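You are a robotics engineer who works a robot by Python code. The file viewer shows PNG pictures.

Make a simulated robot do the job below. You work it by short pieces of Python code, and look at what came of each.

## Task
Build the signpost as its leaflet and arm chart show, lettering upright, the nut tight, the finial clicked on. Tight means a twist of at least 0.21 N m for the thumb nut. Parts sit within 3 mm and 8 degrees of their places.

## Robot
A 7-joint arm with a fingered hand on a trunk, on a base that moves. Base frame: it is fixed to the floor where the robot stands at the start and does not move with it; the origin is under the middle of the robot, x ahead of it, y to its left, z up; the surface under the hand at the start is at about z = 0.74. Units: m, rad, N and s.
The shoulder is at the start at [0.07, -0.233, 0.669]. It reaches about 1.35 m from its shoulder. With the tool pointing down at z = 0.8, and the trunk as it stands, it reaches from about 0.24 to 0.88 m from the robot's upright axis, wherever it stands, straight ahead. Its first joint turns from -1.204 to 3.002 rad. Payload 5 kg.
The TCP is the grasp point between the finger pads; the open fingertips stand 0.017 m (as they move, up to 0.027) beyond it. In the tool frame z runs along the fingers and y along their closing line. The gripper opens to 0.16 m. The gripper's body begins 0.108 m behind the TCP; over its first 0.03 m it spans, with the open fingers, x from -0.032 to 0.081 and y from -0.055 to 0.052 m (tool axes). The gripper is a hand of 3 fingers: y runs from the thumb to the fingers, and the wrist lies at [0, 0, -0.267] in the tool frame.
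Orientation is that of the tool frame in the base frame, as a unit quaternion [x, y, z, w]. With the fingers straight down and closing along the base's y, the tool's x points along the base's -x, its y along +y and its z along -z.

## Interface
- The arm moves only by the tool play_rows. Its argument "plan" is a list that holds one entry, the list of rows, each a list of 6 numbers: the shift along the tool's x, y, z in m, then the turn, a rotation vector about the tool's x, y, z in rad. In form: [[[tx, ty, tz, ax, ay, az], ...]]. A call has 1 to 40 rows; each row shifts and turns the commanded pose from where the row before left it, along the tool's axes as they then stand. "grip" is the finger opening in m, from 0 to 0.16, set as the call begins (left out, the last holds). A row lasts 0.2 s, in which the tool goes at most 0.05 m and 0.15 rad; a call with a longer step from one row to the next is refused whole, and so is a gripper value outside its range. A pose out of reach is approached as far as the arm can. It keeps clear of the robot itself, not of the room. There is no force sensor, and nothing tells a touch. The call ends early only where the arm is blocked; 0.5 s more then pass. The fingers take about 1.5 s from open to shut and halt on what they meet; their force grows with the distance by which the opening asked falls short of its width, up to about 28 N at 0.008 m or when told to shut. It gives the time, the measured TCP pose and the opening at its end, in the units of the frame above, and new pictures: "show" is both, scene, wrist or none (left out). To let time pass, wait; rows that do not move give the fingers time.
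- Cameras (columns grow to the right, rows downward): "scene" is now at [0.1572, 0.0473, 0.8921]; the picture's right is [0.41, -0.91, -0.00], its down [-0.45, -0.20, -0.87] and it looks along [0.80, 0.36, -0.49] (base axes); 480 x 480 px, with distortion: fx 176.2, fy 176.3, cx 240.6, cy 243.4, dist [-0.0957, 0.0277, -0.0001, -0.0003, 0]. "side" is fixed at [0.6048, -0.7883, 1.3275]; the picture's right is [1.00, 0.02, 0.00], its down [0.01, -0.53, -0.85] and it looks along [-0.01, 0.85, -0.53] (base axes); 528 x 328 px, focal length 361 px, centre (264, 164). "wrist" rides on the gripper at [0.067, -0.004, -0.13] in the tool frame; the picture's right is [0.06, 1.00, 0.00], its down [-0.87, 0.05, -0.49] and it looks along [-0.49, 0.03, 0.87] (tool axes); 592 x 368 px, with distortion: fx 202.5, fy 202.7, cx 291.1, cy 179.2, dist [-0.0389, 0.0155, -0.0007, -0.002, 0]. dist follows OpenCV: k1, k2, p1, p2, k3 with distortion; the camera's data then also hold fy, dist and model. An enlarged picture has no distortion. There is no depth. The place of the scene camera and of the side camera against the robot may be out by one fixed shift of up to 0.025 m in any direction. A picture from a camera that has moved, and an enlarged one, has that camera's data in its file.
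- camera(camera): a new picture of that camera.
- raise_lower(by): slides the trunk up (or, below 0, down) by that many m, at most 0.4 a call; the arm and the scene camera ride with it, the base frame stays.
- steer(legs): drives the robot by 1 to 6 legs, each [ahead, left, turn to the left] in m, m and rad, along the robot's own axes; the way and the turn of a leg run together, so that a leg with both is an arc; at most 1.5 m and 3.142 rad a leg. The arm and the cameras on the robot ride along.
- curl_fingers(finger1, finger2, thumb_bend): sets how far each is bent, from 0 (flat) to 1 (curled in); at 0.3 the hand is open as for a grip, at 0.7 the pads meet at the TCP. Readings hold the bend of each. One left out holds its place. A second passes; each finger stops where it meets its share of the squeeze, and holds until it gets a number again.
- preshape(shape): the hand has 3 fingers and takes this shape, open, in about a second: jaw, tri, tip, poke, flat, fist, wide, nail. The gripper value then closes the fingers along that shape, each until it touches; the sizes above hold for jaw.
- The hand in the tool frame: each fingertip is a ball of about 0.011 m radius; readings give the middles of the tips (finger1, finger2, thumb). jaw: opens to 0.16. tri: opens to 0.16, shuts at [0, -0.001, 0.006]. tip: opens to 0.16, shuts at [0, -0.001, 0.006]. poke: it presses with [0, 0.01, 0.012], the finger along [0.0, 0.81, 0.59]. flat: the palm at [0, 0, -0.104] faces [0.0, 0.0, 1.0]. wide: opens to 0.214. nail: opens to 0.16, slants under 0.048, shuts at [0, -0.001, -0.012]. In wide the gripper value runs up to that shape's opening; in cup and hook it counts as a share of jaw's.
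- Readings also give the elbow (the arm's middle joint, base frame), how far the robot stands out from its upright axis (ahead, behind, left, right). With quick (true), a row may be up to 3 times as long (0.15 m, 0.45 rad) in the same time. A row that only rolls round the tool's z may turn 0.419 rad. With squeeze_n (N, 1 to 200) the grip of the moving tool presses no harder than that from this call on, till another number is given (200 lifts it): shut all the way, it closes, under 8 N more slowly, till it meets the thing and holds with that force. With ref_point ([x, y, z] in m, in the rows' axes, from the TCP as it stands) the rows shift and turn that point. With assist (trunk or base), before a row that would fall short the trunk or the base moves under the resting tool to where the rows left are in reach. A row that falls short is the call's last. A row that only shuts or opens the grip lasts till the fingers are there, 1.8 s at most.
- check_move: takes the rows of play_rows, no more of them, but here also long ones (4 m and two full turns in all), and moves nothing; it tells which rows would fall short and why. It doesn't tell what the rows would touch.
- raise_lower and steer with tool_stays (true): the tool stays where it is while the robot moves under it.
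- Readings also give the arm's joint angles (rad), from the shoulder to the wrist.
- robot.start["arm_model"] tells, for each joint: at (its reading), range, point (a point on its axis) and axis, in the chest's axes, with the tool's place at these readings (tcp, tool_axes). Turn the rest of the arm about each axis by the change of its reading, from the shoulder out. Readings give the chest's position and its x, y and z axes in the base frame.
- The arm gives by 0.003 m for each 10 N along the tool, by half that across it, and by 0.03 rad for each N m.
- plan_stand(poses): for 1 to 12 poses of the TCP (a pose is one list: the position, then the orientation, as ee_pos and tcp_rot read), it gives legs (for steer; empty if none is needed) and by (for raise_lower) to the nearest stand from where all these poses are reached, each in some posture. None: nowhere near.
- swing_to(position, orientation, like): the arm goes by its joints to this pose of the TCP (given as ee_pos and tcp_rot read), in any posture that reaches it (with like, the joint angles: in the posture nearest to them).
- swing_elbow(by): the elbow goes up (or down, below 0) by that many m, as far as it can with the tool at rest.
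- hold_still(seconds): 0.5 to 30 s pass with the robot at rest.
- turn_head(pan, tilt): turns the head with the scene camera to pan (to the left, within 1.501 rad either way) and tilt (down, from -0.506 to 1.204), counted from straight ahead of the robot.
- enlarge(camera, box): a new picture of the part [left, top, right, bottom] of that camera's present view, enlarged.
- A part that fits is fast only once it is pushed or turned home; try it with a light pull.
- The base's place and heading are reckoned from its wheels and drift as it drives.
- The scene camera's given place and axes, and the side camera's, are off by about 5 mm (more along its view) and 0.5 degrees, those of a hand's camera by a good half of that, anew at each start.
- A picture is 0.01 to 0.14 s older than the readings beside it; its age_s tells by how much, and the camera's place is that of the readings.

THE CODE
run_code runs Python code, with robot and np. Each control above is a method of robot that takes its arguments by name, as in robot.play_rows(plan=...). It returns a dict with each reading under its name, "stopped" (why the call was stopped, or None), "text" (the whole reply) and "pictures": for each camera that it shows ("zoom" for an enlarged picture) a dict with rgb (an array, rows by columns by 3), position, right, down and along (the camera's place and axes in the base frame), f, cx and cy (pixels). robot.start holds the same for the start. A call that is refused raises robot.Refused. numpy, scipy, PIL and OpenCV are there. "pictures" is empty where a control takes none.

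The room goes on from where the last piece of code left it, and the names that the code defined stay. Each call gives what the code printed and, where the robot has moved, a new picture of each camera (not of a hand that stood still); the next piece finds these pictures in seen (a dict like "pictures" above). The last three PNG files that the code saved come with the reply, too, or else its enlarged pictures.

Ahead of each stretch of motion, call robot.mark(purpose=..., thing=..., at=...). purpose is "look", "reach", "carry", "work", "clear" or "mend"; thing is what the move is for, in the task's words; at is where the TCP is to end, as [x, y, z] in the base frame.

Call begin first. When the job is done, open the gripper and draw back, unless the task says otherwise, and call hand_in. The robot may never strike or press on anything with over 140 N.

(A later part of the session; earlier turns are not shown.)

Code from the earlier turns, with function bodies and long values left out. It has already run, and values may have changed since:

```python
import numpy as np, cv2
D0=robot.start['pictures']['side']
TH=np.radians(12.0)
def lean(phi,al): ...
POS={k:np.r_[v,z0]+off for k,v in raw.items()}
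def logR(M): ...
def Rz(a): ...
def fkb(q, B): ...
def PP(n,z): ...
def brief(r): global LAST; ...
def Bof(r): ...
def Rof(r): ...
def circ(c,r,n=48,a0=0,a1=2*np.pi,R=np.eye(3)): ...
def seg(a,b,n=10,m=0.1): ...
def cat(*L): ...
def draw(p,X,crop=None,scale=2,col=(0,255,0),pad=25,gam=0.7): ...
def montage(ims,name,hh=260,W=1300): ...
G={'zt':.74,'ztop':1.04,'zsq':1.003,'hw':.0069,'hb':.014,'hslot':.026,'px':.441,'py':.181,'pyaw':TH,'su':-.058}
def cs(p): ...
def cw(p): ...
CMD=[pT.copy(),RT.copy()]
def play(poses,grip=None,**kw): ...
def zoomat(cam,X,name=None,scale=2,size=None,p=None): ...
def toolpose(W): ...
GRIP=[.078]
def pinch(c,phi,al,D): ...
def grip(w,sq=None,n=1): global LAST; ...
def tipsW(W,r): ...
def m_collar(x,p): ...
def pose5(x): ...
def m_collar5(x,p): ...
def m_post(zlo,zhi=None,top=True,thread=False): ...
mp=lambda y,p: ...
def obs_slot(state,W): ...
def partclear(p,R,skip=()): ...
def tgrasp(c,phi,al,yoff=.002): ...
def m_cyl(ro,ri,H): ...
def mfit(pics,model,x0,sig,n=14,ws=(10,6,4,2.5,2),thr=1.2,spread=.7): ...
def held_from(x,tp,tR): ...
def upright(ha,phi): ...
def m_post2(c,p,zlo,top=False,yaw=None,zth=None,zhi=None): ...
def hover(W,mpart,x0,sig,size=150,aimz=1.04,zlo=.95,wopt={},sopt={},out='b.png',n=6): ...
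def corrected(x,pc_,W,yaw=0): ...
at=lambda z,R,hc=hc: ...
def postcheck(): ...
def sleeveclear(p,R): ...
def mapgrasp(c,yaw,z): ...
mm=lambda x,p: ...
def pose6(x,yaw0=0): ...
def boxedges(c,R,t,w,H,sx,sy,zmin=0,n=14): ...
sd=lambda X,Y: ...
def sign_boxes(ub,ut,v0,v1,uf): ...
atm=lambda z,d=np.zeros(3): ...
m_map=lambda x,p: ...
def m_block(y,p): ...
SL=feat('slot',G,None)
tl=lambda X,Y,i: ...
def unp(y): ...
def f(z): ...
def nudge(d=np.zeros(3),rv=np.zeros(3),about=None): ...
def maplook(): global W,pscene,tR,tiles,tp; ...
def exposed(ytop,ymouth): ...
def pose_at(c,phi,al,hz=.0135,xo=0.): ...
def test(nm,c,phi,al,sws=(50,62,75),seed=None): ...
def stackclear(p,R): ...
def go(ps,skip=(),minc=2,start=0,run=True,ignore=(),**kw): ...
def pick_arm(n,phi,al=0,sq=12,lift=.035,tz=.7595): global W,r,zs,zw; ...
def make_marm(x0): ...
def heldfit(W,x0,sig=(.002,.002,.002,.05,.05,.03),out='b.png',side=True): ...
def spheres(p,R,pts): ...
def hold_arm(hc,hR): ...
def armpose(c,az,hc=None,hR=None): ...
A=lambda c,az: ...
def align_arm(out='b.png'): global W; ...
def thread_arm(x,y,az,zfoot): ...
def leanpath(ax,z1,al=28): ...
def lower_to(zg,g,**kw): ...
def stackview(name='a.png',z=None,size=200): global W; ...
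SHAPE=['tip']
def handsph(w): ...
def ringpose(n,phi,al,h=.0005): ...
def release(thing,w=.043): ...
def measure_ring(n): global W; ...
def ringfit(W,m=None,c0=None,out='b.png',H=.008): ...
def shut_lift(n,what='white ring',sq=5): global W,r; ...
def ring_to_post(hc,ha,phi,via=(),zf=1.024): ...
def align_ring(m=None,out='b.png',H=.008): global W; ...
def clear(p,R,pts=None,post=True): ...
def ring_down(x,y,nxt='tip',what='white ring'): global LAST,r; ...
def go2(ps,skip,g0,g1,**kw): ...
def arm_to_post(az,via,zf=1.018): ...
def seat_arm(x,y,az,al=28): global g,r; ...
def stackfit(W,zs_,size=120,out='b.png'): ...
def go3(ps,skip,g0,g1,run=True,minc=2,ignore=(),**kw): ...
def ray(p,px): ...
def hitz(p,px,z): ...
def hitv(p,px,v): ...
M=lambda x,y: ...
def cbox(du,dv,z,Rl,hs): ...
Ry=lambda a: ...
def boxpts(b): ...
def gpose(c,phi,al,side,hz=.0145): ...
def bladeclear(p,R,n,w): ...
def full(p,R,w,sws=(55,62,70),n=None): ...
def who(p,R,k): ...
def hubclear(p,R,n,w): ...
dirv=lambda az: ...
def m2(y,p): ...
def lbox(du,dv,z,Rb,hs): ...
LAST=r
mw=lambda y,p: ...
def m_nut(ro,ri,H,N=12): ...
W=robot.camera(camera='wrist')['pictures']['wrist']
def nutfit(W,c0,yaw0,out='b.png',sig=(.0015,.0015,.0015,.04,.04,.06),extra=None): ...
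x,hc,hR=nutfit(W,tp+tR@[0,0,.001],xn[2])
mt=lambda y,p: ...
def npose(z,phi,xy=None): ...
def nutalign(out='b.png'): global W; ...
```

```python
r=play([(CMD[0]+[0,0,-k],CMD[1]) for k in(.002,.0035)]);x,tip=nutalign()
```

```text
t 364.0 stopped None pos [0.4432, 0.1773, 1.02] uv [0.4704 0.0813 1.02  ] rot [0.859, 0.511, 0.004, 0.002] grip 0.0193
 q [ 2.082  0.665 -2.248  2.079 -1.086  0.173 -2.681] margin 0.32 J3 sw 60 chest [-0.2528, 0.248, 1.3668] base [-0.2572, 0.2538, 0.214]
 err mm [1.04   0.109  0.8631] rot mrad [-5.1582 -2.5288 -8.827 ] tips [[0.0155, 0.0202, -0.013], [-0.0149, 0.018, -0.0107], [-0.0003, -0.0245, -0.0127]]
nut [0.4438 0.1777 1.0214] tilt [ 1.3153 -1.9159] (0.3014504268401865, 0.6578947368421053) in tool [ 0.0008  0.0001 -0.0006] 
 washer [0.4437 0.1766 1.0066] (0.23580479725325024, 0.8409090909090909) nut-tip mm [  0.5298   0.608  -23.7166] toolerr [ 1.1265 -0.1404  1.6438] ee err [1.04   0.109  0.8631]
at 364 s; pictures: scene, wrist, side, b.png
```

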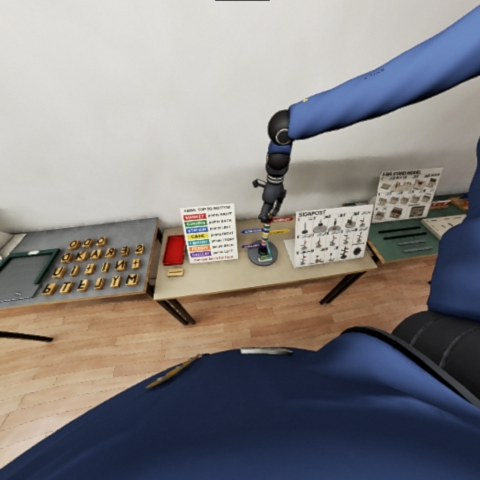

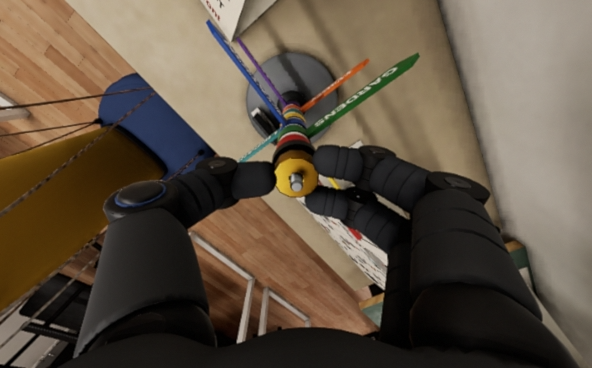

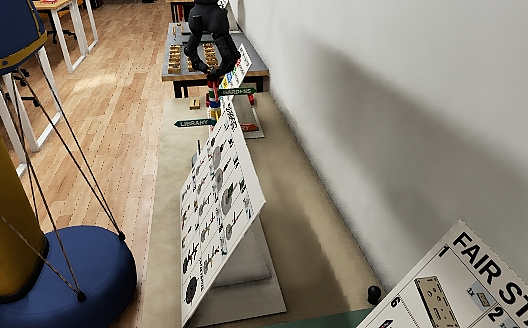

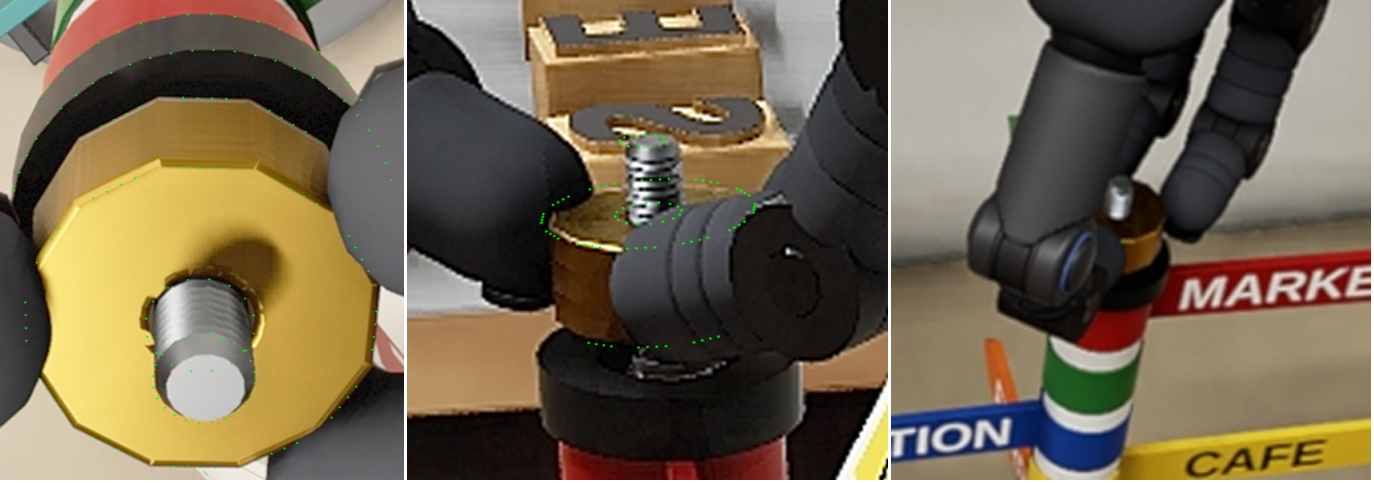

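```python
def roll(total,dz=0.,ref=(.0016,.0001,0.),step=.40,ease=True,**kw):
    """roll about the tool's z through ref; positive = clockwise seen from above"""
    global LAST
    n_=int(np.ceil(abs(total)/step+(1 if ease and abs(total)>step else 0)));w=np.ones(n_)
    if ease and n_>2: w[0]=w[-1]=.5
    w/=w.sum();rows=[[0,0,float(dz*k),0,0,float(total*k)] for k in w]
    r=robot.play_rows(plan=[rows],ref_point=[float(v) for v in ref],**kw)
    a=CMD[0]+CMD[1]@np.array(ref)+CMD[1][:,2]*dz;CMD[1]=CMD[1]@Rz(total);CMD[0]=a-CMD[1]@np.array(ref)
    if r['stopped'] or 'short' in r['text']: print('!!',r['stopped'],r['text'][:500])
    brief(r);print(' err mm',(np.array(r['ee_pos'])-CMD[0])*1000,'rot mrad',logR(Rof(r)@CMD[1].T)*1000,'tips',r['fingertips'])
    return r
print(CMD[0]+CMD[1]@[.0016,.0001,0],CMD[1][:,2])
r=roll(5.45,dz=.0005,step=.36)
x,tip=nutalign()
print('nut yaw in tool',np.degrees(x[5]-np.arctan2((toolpose(W)[1]@hR)[1,0],(toolpose(W)[1]@hR)[0,0])))
```

```text
[0.443  0.1786 1.0192] [ 0.0064  0.0059 -1.    ]
t 367.8 stopped None pos [0.4438, 0.1777, 1.0197] uv [0.471  0.0815 1.0197] rot [0.58, 0.815, 0.006, 0.002] grip 0.0182
 q [ 1.927  0.738 -2.03   2.065 -1.257  0.117  2.735] margin 0.21 J5 sw 71 chest [-0.2533, 0.2477, 1.369] base [-0.2572, 0.2538, 0.214]
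 err mm [0.3512 0.6801 1.0559] rot mrad [  1.6657  -3.7748 -10.7034] tips [[0.0149, 0.0182, -0.0121], [-0.0149, 0.018, -0.0107], [-0.0003, -0.0245, -0.0127]]
nut [0.4452 0.1784 1.0205] tilt [1.5941 1.3766] (0.2801359060202152, 0.7631578947368421) in tool [ 0.0004  0.     -0.0006] 
 washer [0.4456 0.1774 1.0072] (0.2360573435477748, 0.8409090909090909) nut-tip mm [ -0.0341   0.5341 -25.1306] toolerr [1.8457 0.9816 1.2854] ee err [0.3512 0.6801 1.0559]
nut yaw in tool 1.6257601585292554
at 368 s; pictures: scene, wrist, side, b.png
```

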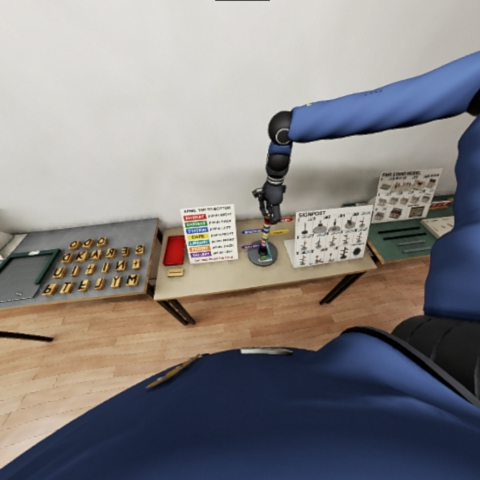

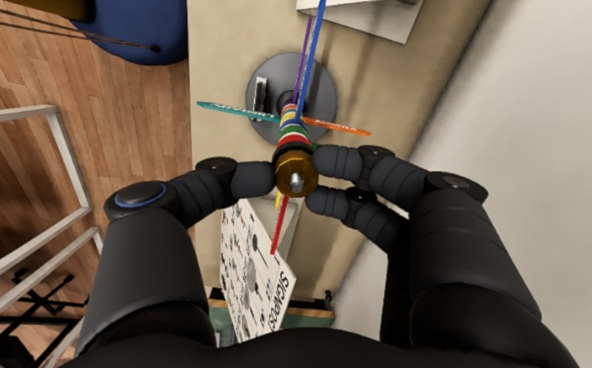

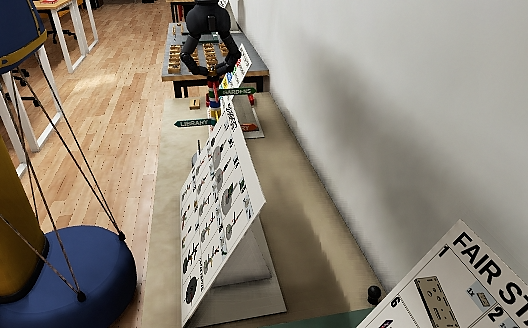

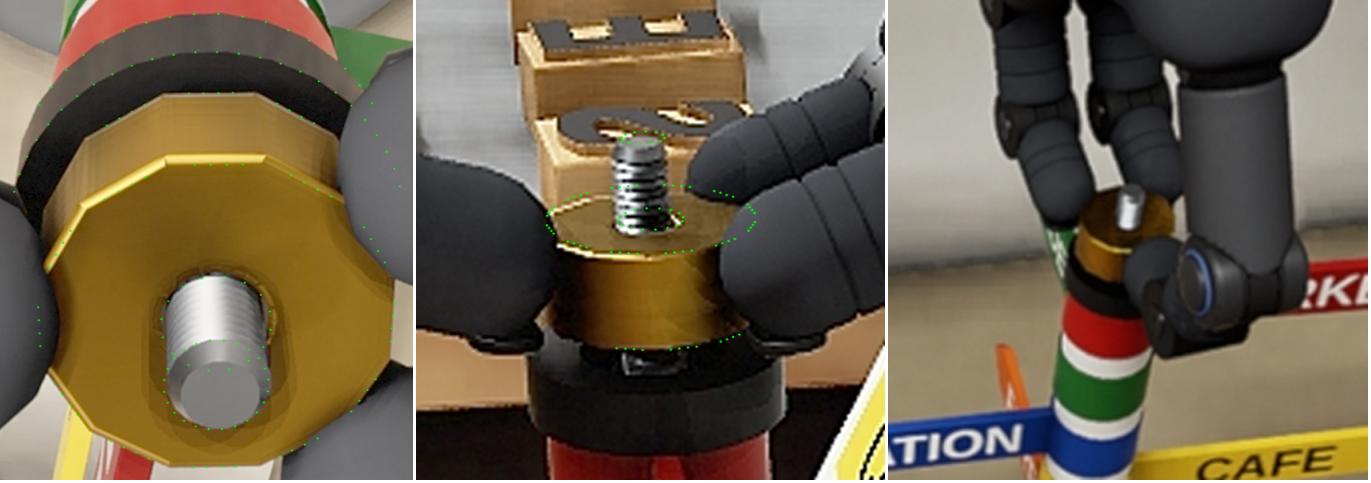

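```python
AX=np.array([.4431,.1786]);REF=np.array([.001,.002,0.])
def sidenut(out='b.png',z0=None):
    """height of the nut's top face and of the washer's foot, from the side camera"""
    p=cs(zoomat('side',PP('post',1.02),p=cs(D0)));p['rgb']=(255*(p['rgb']/255.)**.7).astype(np.uint8)
    if out: 
        X=np.array([PP('post',1.05),PP('post',.985),PP('post',1.02)+.03*p['right'],PP('post',1.02)-.03*p['right']])
        montage([draw(p,X,True,pad=5,scale=5,gam=1)],out,hh=520)
    return p
R_now=CMD[1].copy();phi0=np.degrees(np.arctan2(R_now[1,0],R_now[0,0])-TH);print(phi0)
def tpose(phi,z): R=lean(phi,0);return np.r_[AX,z]-R@REF,R
r=robot.preshape(shape='tip');LAST=r;SHAPE[0]='tip';GRIP[0]=.16
r=play([(CMD[0]+[0,0,.012],CMD[1]),tpose(phi0+6,1.046)],grip=.042);GRIP[0]=.042
r=roll(-np.radians(410-phi0-6),dz=1.046-1.0345,ref=REF,step=.41,squeeze_n=8)
W=robot.camera(camera='wrist')['pictures']['wrist'];tp,tR=toolpose(W)
x,hc_,hR_=nutfit(W,PP('post',1.0202),x[5],sig=(.0015,.0015,.001,.02,.02,.1))
```

```text
97.73810408437451
t 369.6 stopped None pos [0.4417, 0.1774, 1.048] uv [0.4689 0.0817 1.048 ] rot [0.535, 0.845, 0.0, 0.0] grip 0.1155
Traceback (most recent call last):
  File "code192", line 12, in <module>
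    r=play([(CMD[0]+[0,0,.012],CMD[1]),tpose(phi0+6,1.046)],grip=.042);GRIP[0]=.042
  File "code29", line 52, in play
    brief(r);print(' err mm',(np.array(r['ee_pos'])-CMD[0])*1000,'rot mrad',logR(Rof(r)@CMD[1].T)*1000,'tips',r['fingertips'])
    ~~~~~^^^
  File "code17", line 5, in brief
    q=np.array(r['joint angles']);print(' q',q,'margin %.2f J%d'%(margin(q).min(),margin(q).argmin()+1),'sw %.0f'%np.degrees(swivel(fk(q,np.zeros(3))[2])),'chest',r['chest position'],'base',r['robot x, y, heading'])
                                                                                                                                    ~~^^^^^^^^^^^^^^^
  File "code12", line 10, in fk
    p=R@PT[i]+t;a=R@AX[i];pts[i]=p;axs[i]=a
                  ~^~~~~~
ValueError: matmul: Input operand 1 does not have enough dimensions (has 0, gufunc core with signature (n?,k),(k,m?)->(n?,m?) requires 1)
at 370 s; pictures: scene, wrist, side
```

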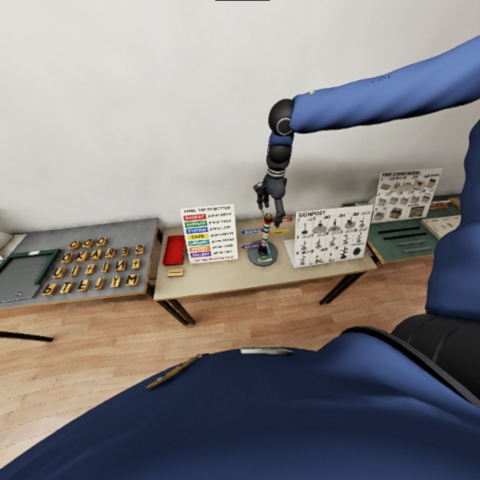

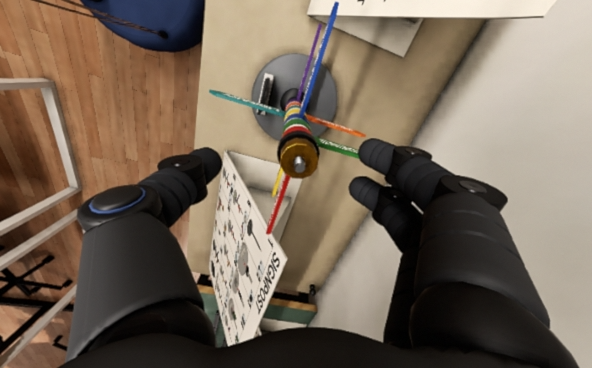

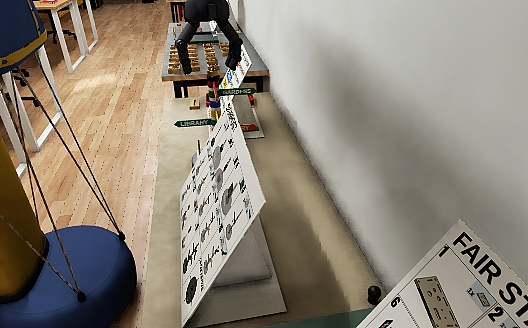

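```python
PAX=AX.copy();AX=np.array(robot.start['arm_model']['axis'],float);AX/=np.linalg.norm(AX,axis=1)[:,None]
def tpose(phi,z): R=lean(phi,0);return np.r_[PAX,z]-R@REF,R
GRIP[0]=.042;print(CMD)
print(fkb(np.array(LAST['joint angles']),Bof(LAST))[0],LAST['ee_pos'])
def sidefit(zn,out='b.png',yaw=None):
    p=cs(zoomat('side',PP('post',1.02),p=cs(D0)));p['rgb']=(255*(p['rgb']/255.)**.7).astype(np.uint8);d=p['position']-POS['post'];a=np.arctan2(d[1],d[0]);o=np.r_[POS['post'][:2],0]
    def mn_(y,p):
        c=o+y[0]*p['right']+[0,0,y[1]];return cat(circ(c+[0,0,.0135],.0146,14,a-.7,a+.7),circ(c,.0146,14,a-.7,a+.7),circ(c+[0,0,.0135],.0146,10,a+np.pi+.45,a+np.pi+.9),circ(c+[0,0,.0135],.0146,10,a+np.pi-.9,a+np.pi-.45))
    y,q=mfit([p],mn_,[0,zn],[.0003,.001],n=5,ws=(5,3,2))
    mw_=lambda y,p:cat(*[circ(o+y[0]*p['right']+[0,0,y[1]+h],.018,16,a-.8,a+.8) for h in(0,.009)])
    w,q2=mfit([p],mw_,[0,1.006],[.0003,.001],n=5,ws=(5,3,2))
    print('side: nut foot %.4f'%y[1],q,'washer foot (near rim) %.4f'%w[1],q2,'gap mm %.1f'%((y[1]-w[1]-.009)*1000))
    if out: montage([draw(p,np.vstack([mn_(y,p)[0],mw_(w,p)[0]]),True,pad=45,scale=5,gam=1)],out,hh=520)
    return y[1],w[1]
sidefit(1.0195)
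```

```text
[array([0.4417, 0.1768, 1.046 ]), array([[-0.4343,  0.9008, -0.    ],
       [ 0.9008,  0.4343, -0.    ],
       [ 0.    , -0.    , -1.    ]])]
[0.4447 0.1763 1.0212] [0.4436, 0.1775, 1.0195]
side: nut foot 1.0196 (0.5302222711105642, 0.875) washer foot (near rim) 1.0057 (0.1191678756398822, 0.96875) gap mm 4.9
at 371 s; pictures: b.png
```

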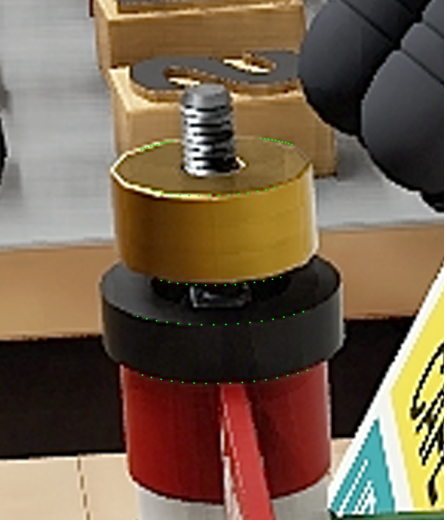

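```python
r=roll(-np.radians(410-phi0-6),dz=1.046-1.0345,ref=REF,step=.41,grip=.042,squeeze_n=8)
W=robot.camera(camera='wrist')['pictures']['wrist'];tp,tR=toolpose(W)
x,hc_,hR_=nutfit(W,PP('post',1.0202),x[5],sig=(.0015,.0015,.001,.02,.02,.1))
if np.linalg.norm(hc_[:2]-[0,.002])<.003 and .012<hc_[2]<.0185:
    r=grip(0.0,8)
    W=robot.camera(camera='wrist')['pictures']['wrist'];x1,hc1,hR1=nutfit(W,x[:3],x[5],out=None)
    r=roll(5.45,dz=.0013,ref=REF,step=.41)
    W=robot.camera(camera='wrist')['pictures']['wrist'];tp,tR=toolpose(W);R_=tR@hR1
    x,hc2,hR2=nutfit(W,tp+tR@hc1,np.arctan2(R_[1,0],R_[0,0]));print('slip deg (mod 30)',np.degrees(logR(hR1.T@hR2)[2]))
    sidefit(1.0183,'a.png')
```

```text
t 374.4 stopped None pos [0.44, 0.1787, 1.0347] uv [0.4675 0.0833 1.0347] rot [0.858, 0.513, 0.001, -0.002] grip 0.0424
 q [ 2.152  0.63  -2.323  2.084 -1.021  0.218 -2.667] margin 0.24 J3 sw 56 chest [-0.2536, 0.2479, 1.3682] base [-0.2572, 0.2538, 0.214]
 err mm [-0.8646  0.044   0.2   ] rot mrad [ 4.4602  0.3459 -4.3531] tips [[0.0159, 0.0307, 0.0064], [-0.0147, 0.0325, 0.0065], [0.0003, -0.0334, 0.0058]]
nut [0.4443 0.1789 1.0186] tilt [ 2.6175 -0.1987] yaw -142.12012070805955 (0.3249456591353189, 0.7894736842105263) foot in tool [0.0003 0.0014 0.0147] axis [-0.0389  0.0179 -0.9991]
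grip 0.0224 t 375.8 bend [0.64, 0.66, 0.64] tips [[0.0149, 0.022, 0.0052], [-0.0151, 0.0186, 0.0068], [0.0, -0.0252, 0.0053]] err [ 0.9354 -1.056   0.1   ]
nut [0.4442 0.1778 1.0195] tilt [ 2.4986 -0.2782] yaw -141.97300234843874 (0.44066218197287454, 0.7236842105263158) foot in tool [0.0003 0.0015 0.0149] axis [-0.0384  0.0153 -0.9991]
t 379.4 stopped None pos [0.4412, 0.1762, 1.0343] uv [0.4682 0.0806 1.0343] rot [0.578, 0.816, 0.001, 0.001] grip 0.0213
 q [ 1.96   0.733 -2.039  2.068 -1.264  0.148  2.735] margin 0.20 J5 sw 70 chest [-0.2534, 0.2463, 1.3682] base [-0.2572, 0.2538, 0.214]
 err mm [-0.3552 -0.7833  1.1   ] rot mrad [ 0.4848 -2.7867 -6.2907] tips [[0.0144, 0.0214, 0.0062], [-0.0149, 0.0176, 0.0057], [-0.0003, -0.0217, 0.0035]]
nut [0.4454 0.1787 1.0187] tilt [0.8539 2.1176] yaw -83.93066316816838 (0.3378688094779834, 0.7631578947368421) foot in tool [0.0007 0.0021 0.0148] axis [-0.0283  0.033  -0.9991]
slip deg (mod 30) 10.119337712842029
side: nut foot 1.0181 (0.4339381456272904, 0.7083333333333334) washer foot (near rim) 1.0059 (0.235722616475174, 1.0) gap mm 3.3
at 379 s; pictures: scene, wrist, side, b.png, a.png
```

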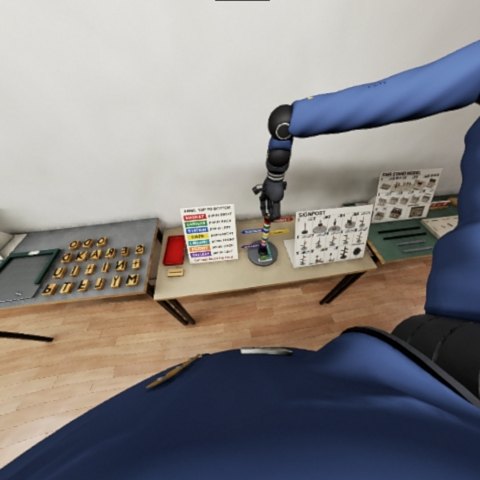

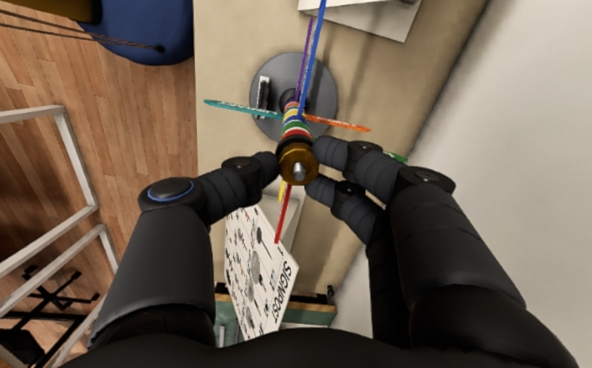

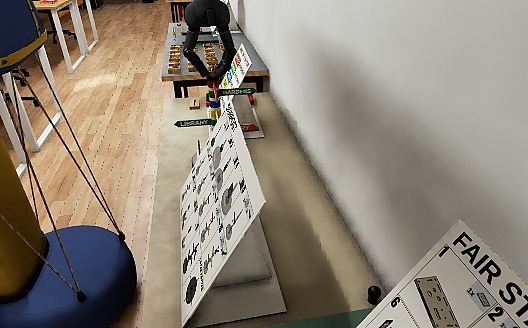

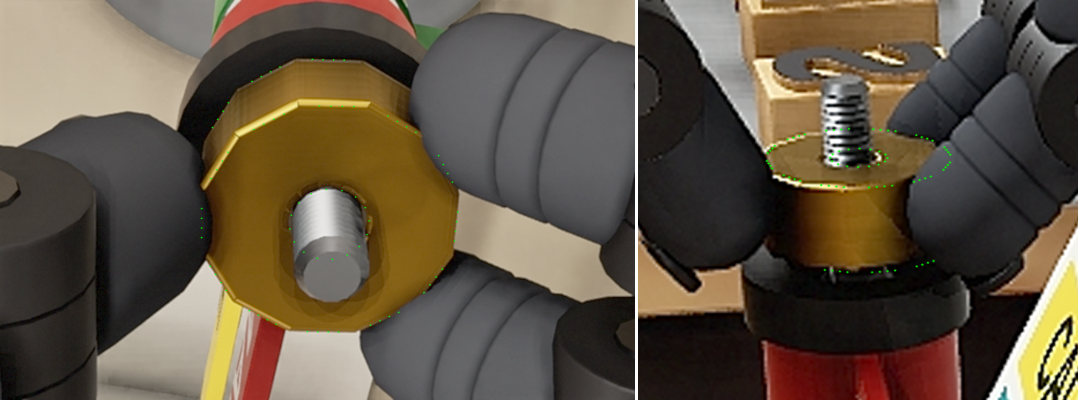

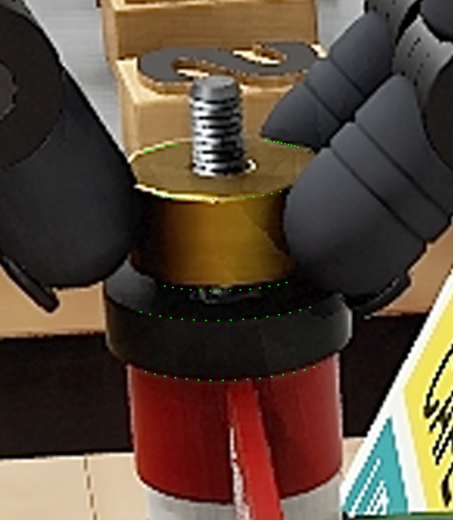

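```python
def stroke(ang=300,back=300,sq=8,dz=.0013,dzb=0.,step=.41):
    global r,W,x,hc1,hR1,hc2,hR2
    tp,tR=toolpose(W)
    r=grip(.034);GRIP[0]=.034
    r=roll(-np.radians(back),dz=dzb,ref=REF,step=.41)
    r=grip(0.0,sq);GRIP[0]=.022
    W=robot.camera(camera='wrist')['pictures']['wrist'];x1,hc1,hR1=nutfit(W,np.r_[POS['post'][:2],x[2]],x[5],out=None,sig=(.0015,.0015,.001,.02,.02,.1))
    print('yaw change while open',np.degrees(x1[5]-x[5]))
    r=roll(np.radians(ang),dz=dz,ref=REF,step=step)
    W=robot.camera(camera='wrist')['pictures']['wrist'];tp,tR=toolpose(W);R_=tR@hR1
    x,hc2,hR2=nutfit(W,tp+tR@hc1,np.arctan2(R_[1,0],R_[0,0]),sig=(.0015,.0015,.0015,.03,.03,.12));print('slip deg (mod 30)',np.degrees(logR(hR1.T@hR2)[2]))
stroke();sidefit(1.0168,'a.png');postcheck()
```

```text
grip 0.0349 t 380.8 bend [0.62, 0.61, 0.61] tips [[0.0149, 0.0266, 0.0062], [-0.0148, 0.0281, 0.0059], [-0.0001, -0.0282, 0.005]] err [-1.1552 -0.1833  0.5   ]
t 384.3 stopped None pos [0.4412, 0.178, 1.0334] uv [0.4686 0.0824 1.0334] rot [0.907, 0.422, 0.001, -0.002] grip 0.0348
 q [ 2.154  0.628 -2.328  2.084 -1.016  0.218 -2.459] margin 0.24 J3 sw 56 chest [-0.2521, 0.2459, 1.3679] base [-0.2572, 0.2538, 0.214]
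 err mm [ 0.2725 -1.1295  0.2   ] rot mrad [ 4.4685 -0.1323  2.8676] tips [[0.0149, 0.0266, 0.0062], [-0.0145, 0.0266, 0.0058], [-0.0001, -0.0282, 0.005]]
grip 0.0212 t 385.8 bend [0.65, 0.65, 0.65] tips [[0.015, 0.0212, 0.0052], [-0.0145, 0.0195, 0.0063], [0.0004, -0.0218, 0.0046]] err [-0.3275 -0.4295 -1.3   ]
nut [0.4433 0.1779 1.0175] tilt [ 2.6405 -0.6398] yaw -83.20755566774056 (0.5862043102086093, 0.6842105263157895) foot in tool [-0.0006  0.0019  0.0163] axis [-0.0392  0.0196 -0.999 ]
yaw change while open 0.7231075004278136
t 389.3 stopped None pos [0.4418, 0.1764, 1.0332] uv [0.4688 0.0807 1.0332] rot [0.576, 0.818, -0.002, -0.001] grip 0.0197
 q [ 1.965  0.728 -2.049  2.065 -1.257  0.157  2.73 ] margin 0.21 J5 sw 70 chest [-0.2532, 0.2466, 1.3682] base [-0.2572, 0.2538, 0.214]
 err mm [ 0.2448 -0.5833  1.3   ] rot mrad [-2.1195  3.9357 -0.717 ] tips [[0.015, 0.0212, 0.0052], [-0.0151, 0.0182, 0.0056], [0.0004, -0.0218, 0.0046]]
nut [0.445  0.178  1.0183] tilt [1.4589 1.5638] yaw -19.078322558340847 (0.31033256902851813, 0.8157894736842105) foot in tool [0.0005 0.0024 0.0141] axis [-0.0348  0.0123 -0.9993]
slip deg (mod 30) 4.1680341184194845
side: nut foot 1.0173 (0.4884230964324663, 0.7708333333333334) washer foot (near rim) 1.0069 (0.19041998589570475, 1.0) gap mm 1.4
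post in side view mm [-1.2157  2.0671] (0.9354355208193073, 0.525)
at 389 s; pictures: scene, wrist, side, b.png, a.png
```

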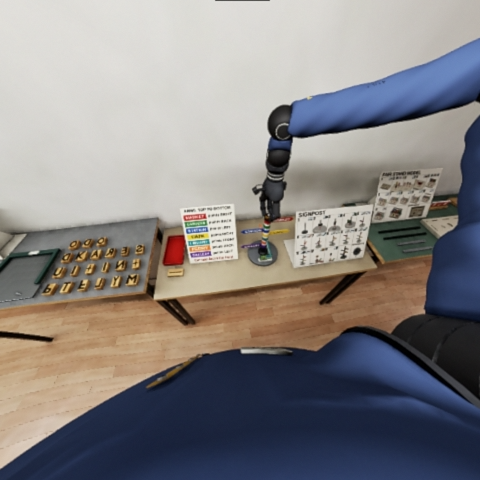

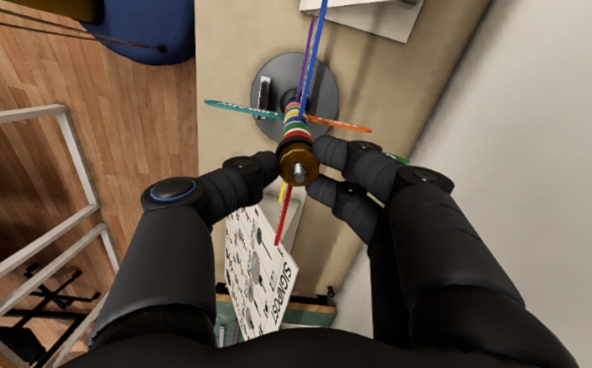

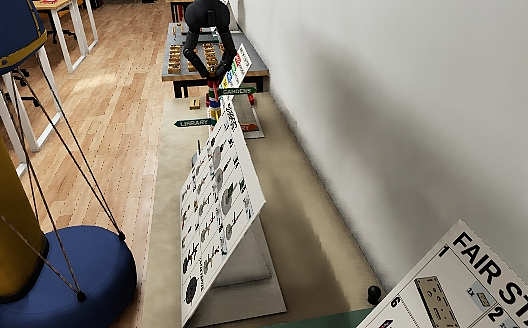

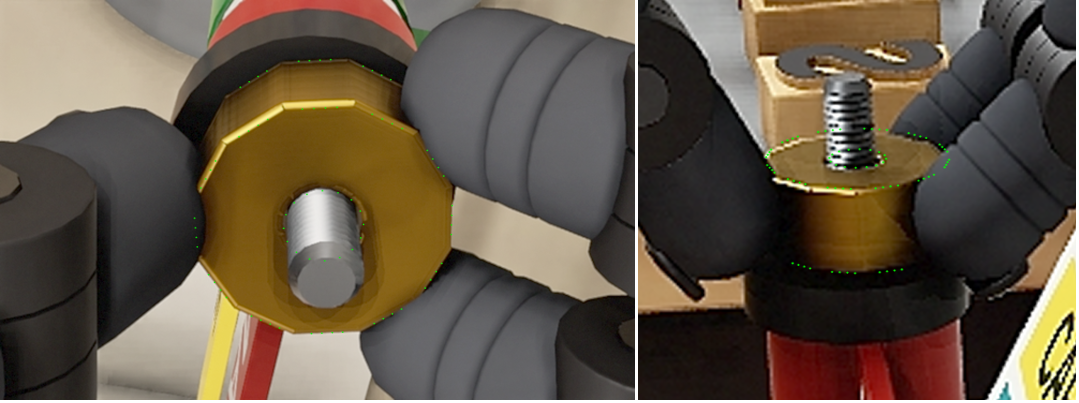

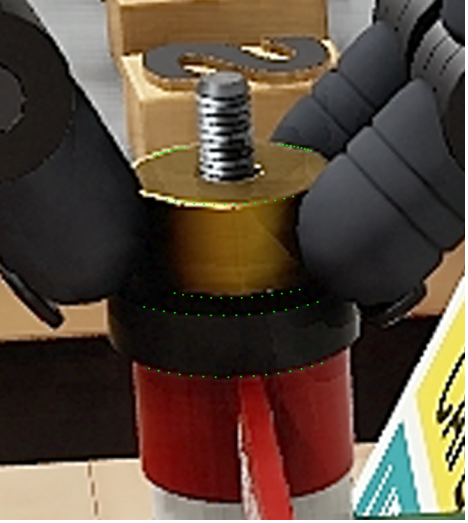

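```python
print(SL,G)
def m_base(y,p):
    """base disc rim and the map holder's top; y = x, y, yaw, R, holder distance, half length, half width, z, lateral"""
    c=np.r_[y[:2],0];R=Rz(y[2]);h=c+R@[-y[4],y[8],y[7]];a,b_=y[6],y[5]
    return cat(circ(c+[0,0,.756],y[3],60),*[seg(h+R@[s*a,-b_*.9,0],h+R@[s*a,b_*.9,0],12) for s in(1,-1)],*[seg(h+R@[-a*.8,s*b_,0],h+R@[a*.8,s*b_,0],4) for s in(1,-1)])
dS=Rz(G['pyaw']).T@(np.r_[SL[:2],0]-np.r_[POS['post'][:2],0]);print(dS)
pw=cw(zoomat('wrist',PP('post',.756),p=cw(W),size=200))
y0=np.array([*POS['post'][:2],G['pyaw'],.085,-dS[0],.036,.009,.768,dS[1]])
yb,q=mfit([pw],m_base,y0,[.002,.002,.015,.002,.002,.002,.0015,.002,.001],n=10,ws=(10,6,3,2));print(yb,np.degrees(yb[2]),q)
montage([draw(pw,m_base(yb,pw)[0],True,pad=20,gam=.6)],'a.png',hh=600)
```

```text
[0.3873 0.1672 0.7637] {'zt': np.float64(0.7395309572194628), 'ztop': 1.045, 'zsq': np.float64(1.0084301606965373), 'hw': np.float64(0.006843840495207822), 'hb': 0.0165, 'hslot': 0.0285, 'px': np.float64(0.4444922316403255), 'py': np.float64(0.1789965993115518), 'pyaw': np.float64(0.20507618710933373), 'su': np.float64(-0.058352893038233364)}
[-0.0582 -0.0003  0.    ]
[ 0.4443  0.1783  0.209   0.0846  0.0569  0.0364  0.0079  0.7682 -0.0005] 11.975919790876047 (0.20664289672399727, 0.8369565217391305)
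at 389 s; pictures: a.png
```

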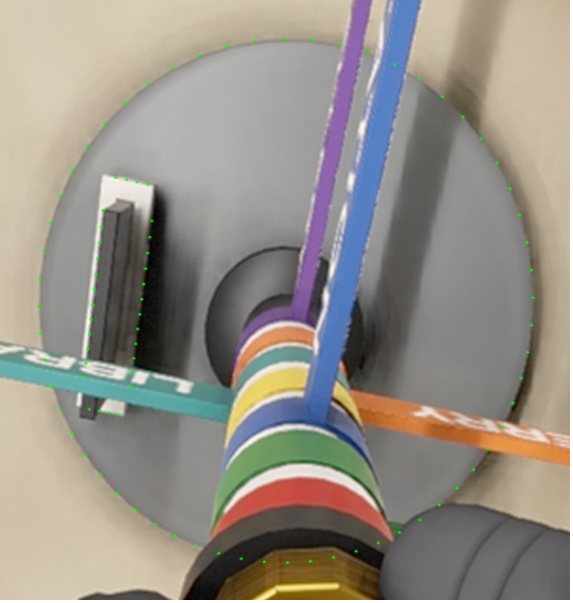

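```python
YB=yb.copy();YB[2]=G['pyaw']
def basefit(W,out=None,yaw0=None):
    pw=cw(zoomat('wrist',PP('post',.756),p=cw(W),size=200));f=lambda y,p:m_base(np.r_[y,YB[3:]],p)
    y,q=mfit([pw],f,[*YB[:2],YB[2] if yaw0 is None else yaw0],[.002,.002,.06],n=8,ws=(10,6,3,2));print('base',y[:2],'turned deg %.1f'%np.degrees(y[2]-G['pyaw']),q)
    if out: montage([draw(pw,f(y,pw)[0],True,pad=20,gam=.6)],out,hh=420)
    return np.degrees(y[2]-G['pyaw']),q
def turn(ang,dz,step=.41,out='b.png',**kw):
    global r,W,x,hc1,hR1
    r=roll(np.radians(ang),dz=dz,ref=REF,step=step,**kw)
    W=robot.camera(camera='wrist')['pictures']['wrist'];tp,tR=toolpose(W);R_=tR@hR1
    x,h2,R2=nutfit(W,tp+tR@hc1,np.arctan2(R_[1,0],R_[0,0]),sig=(.0015,.0015,.0015,.03,.03,.12),out=out);sl=np.degrees(logR(hR1.T@R2)[2]);print('slip deg (mod 30) %.1f'%sl);hc1,hR1=h2,R2
    return (sl,)+basefit(W,'c.png' if out else None)
def regrip(back,sq,dzb=0.):
    global r,W,x,hc1,hR1
    r=grip(.034);GRIP[0]=.034
    r=roll(-np.radians(back),dz=dzb,ref=REF,step=.41)
    r=grip(0.0,sq);GRIP[0]=.022
    W=robot.camera(camera='wrist')['pictures']['wrist'];x1,hc1,hR1=nutfit(W,np.r_[POS['post'][:2],x[2]],x[5],out=None,sig=(.0015,.0015,.001,.02,.02,.1))
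    print('yaw change while open %.1f'%np.degrees(x1[5]-x[5]));x=x1
regrip(300,5)
sl,by,q=turn(180,.0006,out=None)
if abs(by)<2 and q[1]>.5: sl,by,q=turn(120,.0004)
sidefit(1.016,'a.png')
```

```text
grip 0.0333 t 390.5 bend [0.62, 0.62, 0.62] tips [[0.015, 0.0274, 0.0071], [-0.0146, 0.0272, 0.0068], [-0.0001, -0.0287, 0.0051]] err [ 0.7448 -0.6833  1.4   ]
t 394.1 stopped None pos [0.4399, 0.1798, 1.031] uv [0.4677 0.0844 1.031 ] rot [0.907, 0.421, 0.002, 0.0] grip 0.033
 q [ 2.159  0.618 -2.346  2.084 -0.998  0.215 -2.45 ] margin 0.22 J3 sw 55 chest [-0.2536, 0.2465, 1.3706] base [-0.2572, 0.2538, 0.214]
 err mm [-1.0275  0.6705 -0.9   ] rot mrad [ 1.6823 -3.6293  1.0542] tips [[0.015, 0.0274, 0.0071], [-0.0146, 0.0272, 0.0068], [-0.0001, -0.0287, 0.0051]]
grip 0.0187 t 395.2 bend [0.65, 0.65, 0.66] tips [[0.0148, 0.0206, 0.0068], [-0.0152, 0.0199, 0.0062], [-0.0005, -0.0227, 0.0049]] err [-1.2275  0.4705 -0.9   ]
nut [0.4415 0.176  1.0151] tilt [2.6366 0.7   ] yaw -19.514525102071154 (0.261578587812515, 0.7631578947368421) foot in tool [-0.0011  0.0017  0.0163] axis [-0.0229  0.0383 -0.999 ]
yaw change while open -0.4
t 397.7 stopped None pos [0.4458, 0.177, 1.0309] uv [0.4729 0.0804 1.0309] rot [-0.417, 0.909, 0.001, 0.004] grip 0.0198
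 q [ 1.951  0.733 -2.035  2.061 -1.258  0.141  0.637] margin 0.21 J5 sw 70 chest [-0.2531, 0.2461, 1.371] base [-0.2572, 0.2538, 0.214]
 err mm [ 0.5275 -1.0705 -0.4   ] rot mrad [ 5.1784 -6.4165 -7.8855] tips [[0.0154, 0.0215, 0.0056], [-0.0152, 0.0199, 0.0062], [-0.0005, -0.0227, 0.0049]]
nut [0.4434 0.1784 1.0177] tilt [ 0.1163 -0.2444] yaw 163.98563013865984 (0.38542122246133204, 0.6973684210526315) foot in tool [-0.0001  0.0025  0.0137] axis [-0.0002 -0.0012 -1.    ]
slip deg (mod 30) 3.7
base [0.4432 0.1774] turned deg -1.1 (0.449402032521345, 0.5869565217391305)
t 399.5 stopped None pos [0.4418, 0.1768, 1.0306] uv [0.4689 0.0811 1.0306] rot [0.578, 0.816, 0.001, 0.0] grip 0.0196
 q [ 1.969  0.728 -2.054  2.068 -1.248  0.154  2.737] margin 0.22 J5 sw 70 chest [-0.2544, 0.2458, 1.3674] base [-0.2572, 0.2538, 0.214]
 err mm [ 0.2448 -0.1833 -0.3   ] rot mrad [ 1.6357 -1.1509 -6.2907] tips [[0.0154, 0.0215, 0.0056], [-0.0152, 0.0199, 0.0062], [-0.0005, -0.0227, 0.0049]]
nut [0.4446 0.1778 1.0182] tilt [1.1928 1.9985] yaw 43.864648503299385 (0.2978421192734574, 0.7763157894736842) foot in tool [0.     0.0026 0.0141] axis [-0.0314  0.0248 -0.9992]
slip deg (mod 30) -0.2
base [0.4437 0.1781] turned deg 0.4 (0.2853897444532559, 0.8369565217391305)
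side: nut foot 1.0163 (0.5231185440213613, 0.7291666666666666) washer foot (near rim) 1.0069 (0.08007074270503772, 1.0) gap mm 0.4
at 399 s; pictures: scene, wrist, side, b.png, c.png, a.png
```

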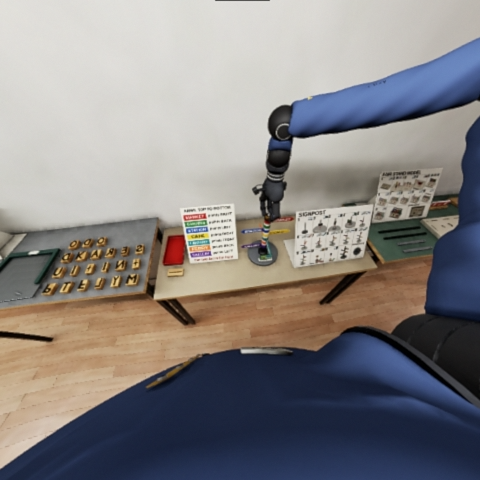

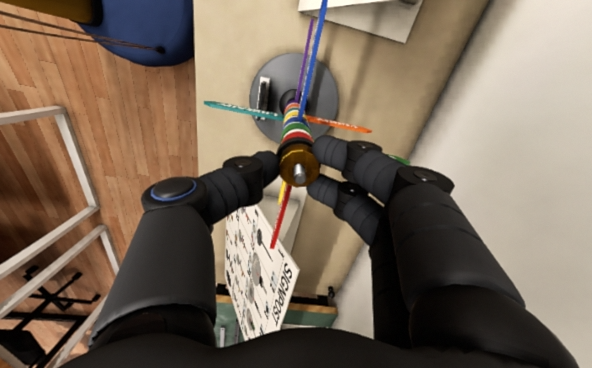

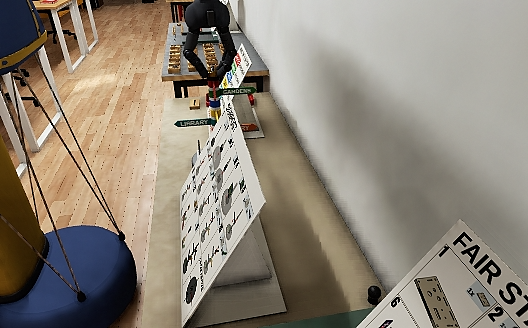

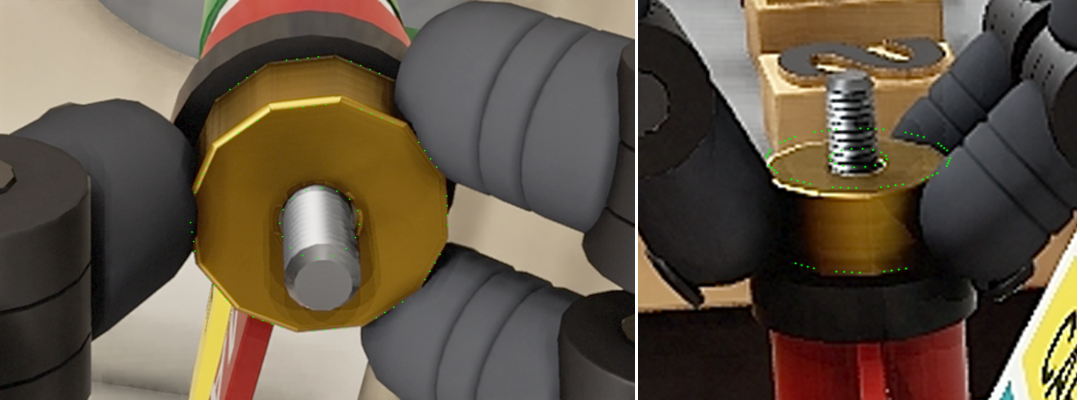

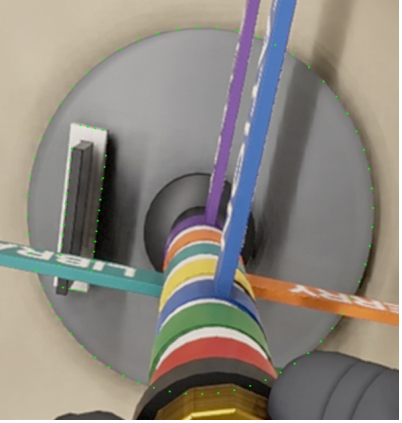

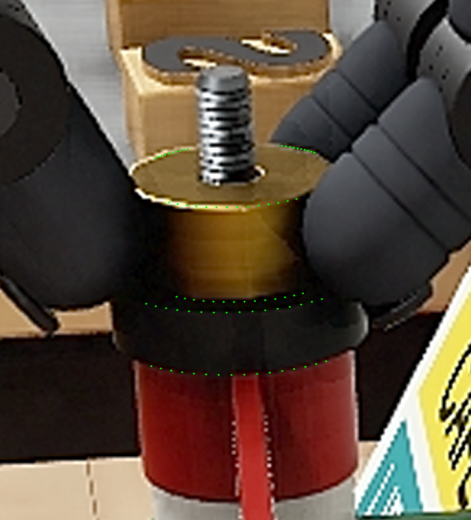

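```python
regrip(300,5,dzb=-.002)
tot=0
for a_ in(75,75,75):
    sl,by,q=turn(a_,.0002,step=.35);tot+=a_
    print('== turned',tot,'slip',round(sl,1),'base',round(by,1))
    if abs(sl)>6 or abs(by)>2.5: break
sidefit(1.0155,'a.png')
```

```text
grip 0.0344 t 400.6 bend [0.62, 0.62, 0.61] tips [[0.0157, 0.0274, 0.0053], [-0.015, 0.0268, 0.006], [0.0001, -0.0289, 0.0048]] err [ 0.5448 -0.0833 -0.1   ]
t 404.2 stopped None pos [0.4396, 0.1795, 1.0333] uv [0.4673 0.0842 1.0333] rot [0.907, 0.421, 0.0, -0.001] grip 0.0346
 q [ 2.166  0.616 -2.347  2.086 -0.998  0.225 -2.45 ] margin 0.22 J3 sw 55 chest [-0.2531, 0.2478, 1.3681] base [-0.2572, 0.2538, 0.214]
 err mm [-1.3275  0.3705  0.4   ] rot mrad [1.8146 0.8411 1.0542] tips [[0.0157, 0.0274, 0.0053], [-0.015, 0.0268, 0.006], [0.0001, -0.0289, 0.0048]]
grip 0.0207 t 405.4 bend [0.64, 0.65, 0.65] tips [[0.0154, 0.0224, 0.0069], [-0.0152, 0.02, 0.0058], [-0.0002, -0.0219, 0.0055]] err [-0.9275 -0.1295  0.3   ]
nut [0.4434 0.1765 1.0138] tilt [2.629  0.8653] yaw 44.056856572926016 (0.34812942960977966, 0.6973684210526315) foot in tool [-0.0008  0.0021  0.0191] axis [-0.0255  0.0407 -0.9988]
yaw change while open 0.2
t 406.8 stopped None pos [0.4429, 0.1808, 1.0342] uv [0.4708 0.0848 1.0342] rot [0.975, -0.222, -0.001, -0.002] grip 0.0195
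 q [ 2.009  0.707 -2.115  2.068 -1.196  0.169 -1.178] margin 0.27 J5 sw 67 chest [-0.253, 0.2467, 1.3695] base [-0.2572, 0.2538, 0.214]
 err mm [-0.1492 -0.0355  1.5   ] rot mrad [ 4.3407  1.077  -6.846 ] tips [[0.0156, 0.0218, 0.0073], [-0.0144, 0.0186, 0.0062], [-0.0006, -0.0229, 0.0053]]
nut [0.4421 0.1794 1.013 ] tilt [ 0.4592 -0.4725] yaw -28.488151737826524 (0.3781747556818354, 0.7368421052631579) foot in tool [-0.0018  0.0021  0.0215] axis [-0.0057  0.0067 -1.    ]
slip deg (mod 30) 2.6
base [0.4443 0.1788] turned deg -1.3 (0.6185891796030089, 0.5652173913043478)
== turned 75 slip 2.6 base -1.3
t 408.1 stopped None pos [0.4449, 0.1804, 1.0342] uv [0.4727 0.084  1.0342] rot [-0.639, 0.769, 0.001, 0.003] grip 0.0192
 q [ 1.955  0.73  -2.04   2.059 -1.255  0.148  0.113] margin 0.21 J5 sw 70 chest [-0.2542, 0.2473, 1.3725] base [-0.2572, 0.2538, 0.214]
 err mm [-0.3462  1.1723  1.7   ] rot mrad [ 5.3821 -3.3235 -5.0314] tips [[0.0156, 0.0218, 0.0073], [-0.0144, 0.0186, 0.0062], [-0.0006, -0.0229, 0.0053]]
nut [0.4442 0.1794 1.0163] tilt [-1.5512  2.2362] yaw -101.70173454205296 (0.5117456703654367, 0.6973684210526315) foot in tool [0.     0.0023 0.0172] axis [-0.039  -0.0335 -0.9987]
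slip deg (mod 30) 1.7
base [0.4442 0.1793] turned deg -0.8 (0.35947925698162986, 0.8369565217391305)
== turned 150 slip 1.7 base -0.8
t 409.5 stopped None pos [0.4432, 0.1763, 1.0347] uv [0.4702 0.0803 1.0347] rot [-0.037, 0.999, 0.0, 0.003] grip 0.0193
 q [ 1.953  0.733 -2.037  2.065 -1.262  0.141  1.428] margin 0.20 J5 sw 70 chest [-0.2536, 0.2463, 1.3699] base [-0.2572, 0.2538, 0.214]
 err mm [-1.0618 -0.3894  2.4   ] rot mrad [ 0.2481 -5.9968 -8.6535] tips [[0.0156, 0.0218, 0.0073], [-0.0144, 0.0197, 0.0064], [0.0005, -0.0222, 0.0052]]
nut [0.4449 0.1772 1.016 ] tilt [-0.5312  2.0235] yaw -176.61354075483854 (0.4927470402016919, 0.6842105263157895) foot in tool [-0.0003  0.0026  0.0169] axis [-0.0416  0.0075 -0.9991]
slip deg (mod 30) 0.3
base [0.4447 0.1769] turned deg -0.6 (0.5271333873805228, 0.7065217391304348)
== turned 225 slip 0.3 base -0.6
side: nut foot 1.0154 (0.6258897935370715, 0.6875) washer foot (near rim) 1.0071 (0.1496812254464406, 0.78125) gap mm -0.7
at 410 s; pictures: scene, wrist, side, b.png, c.png, a.png
```

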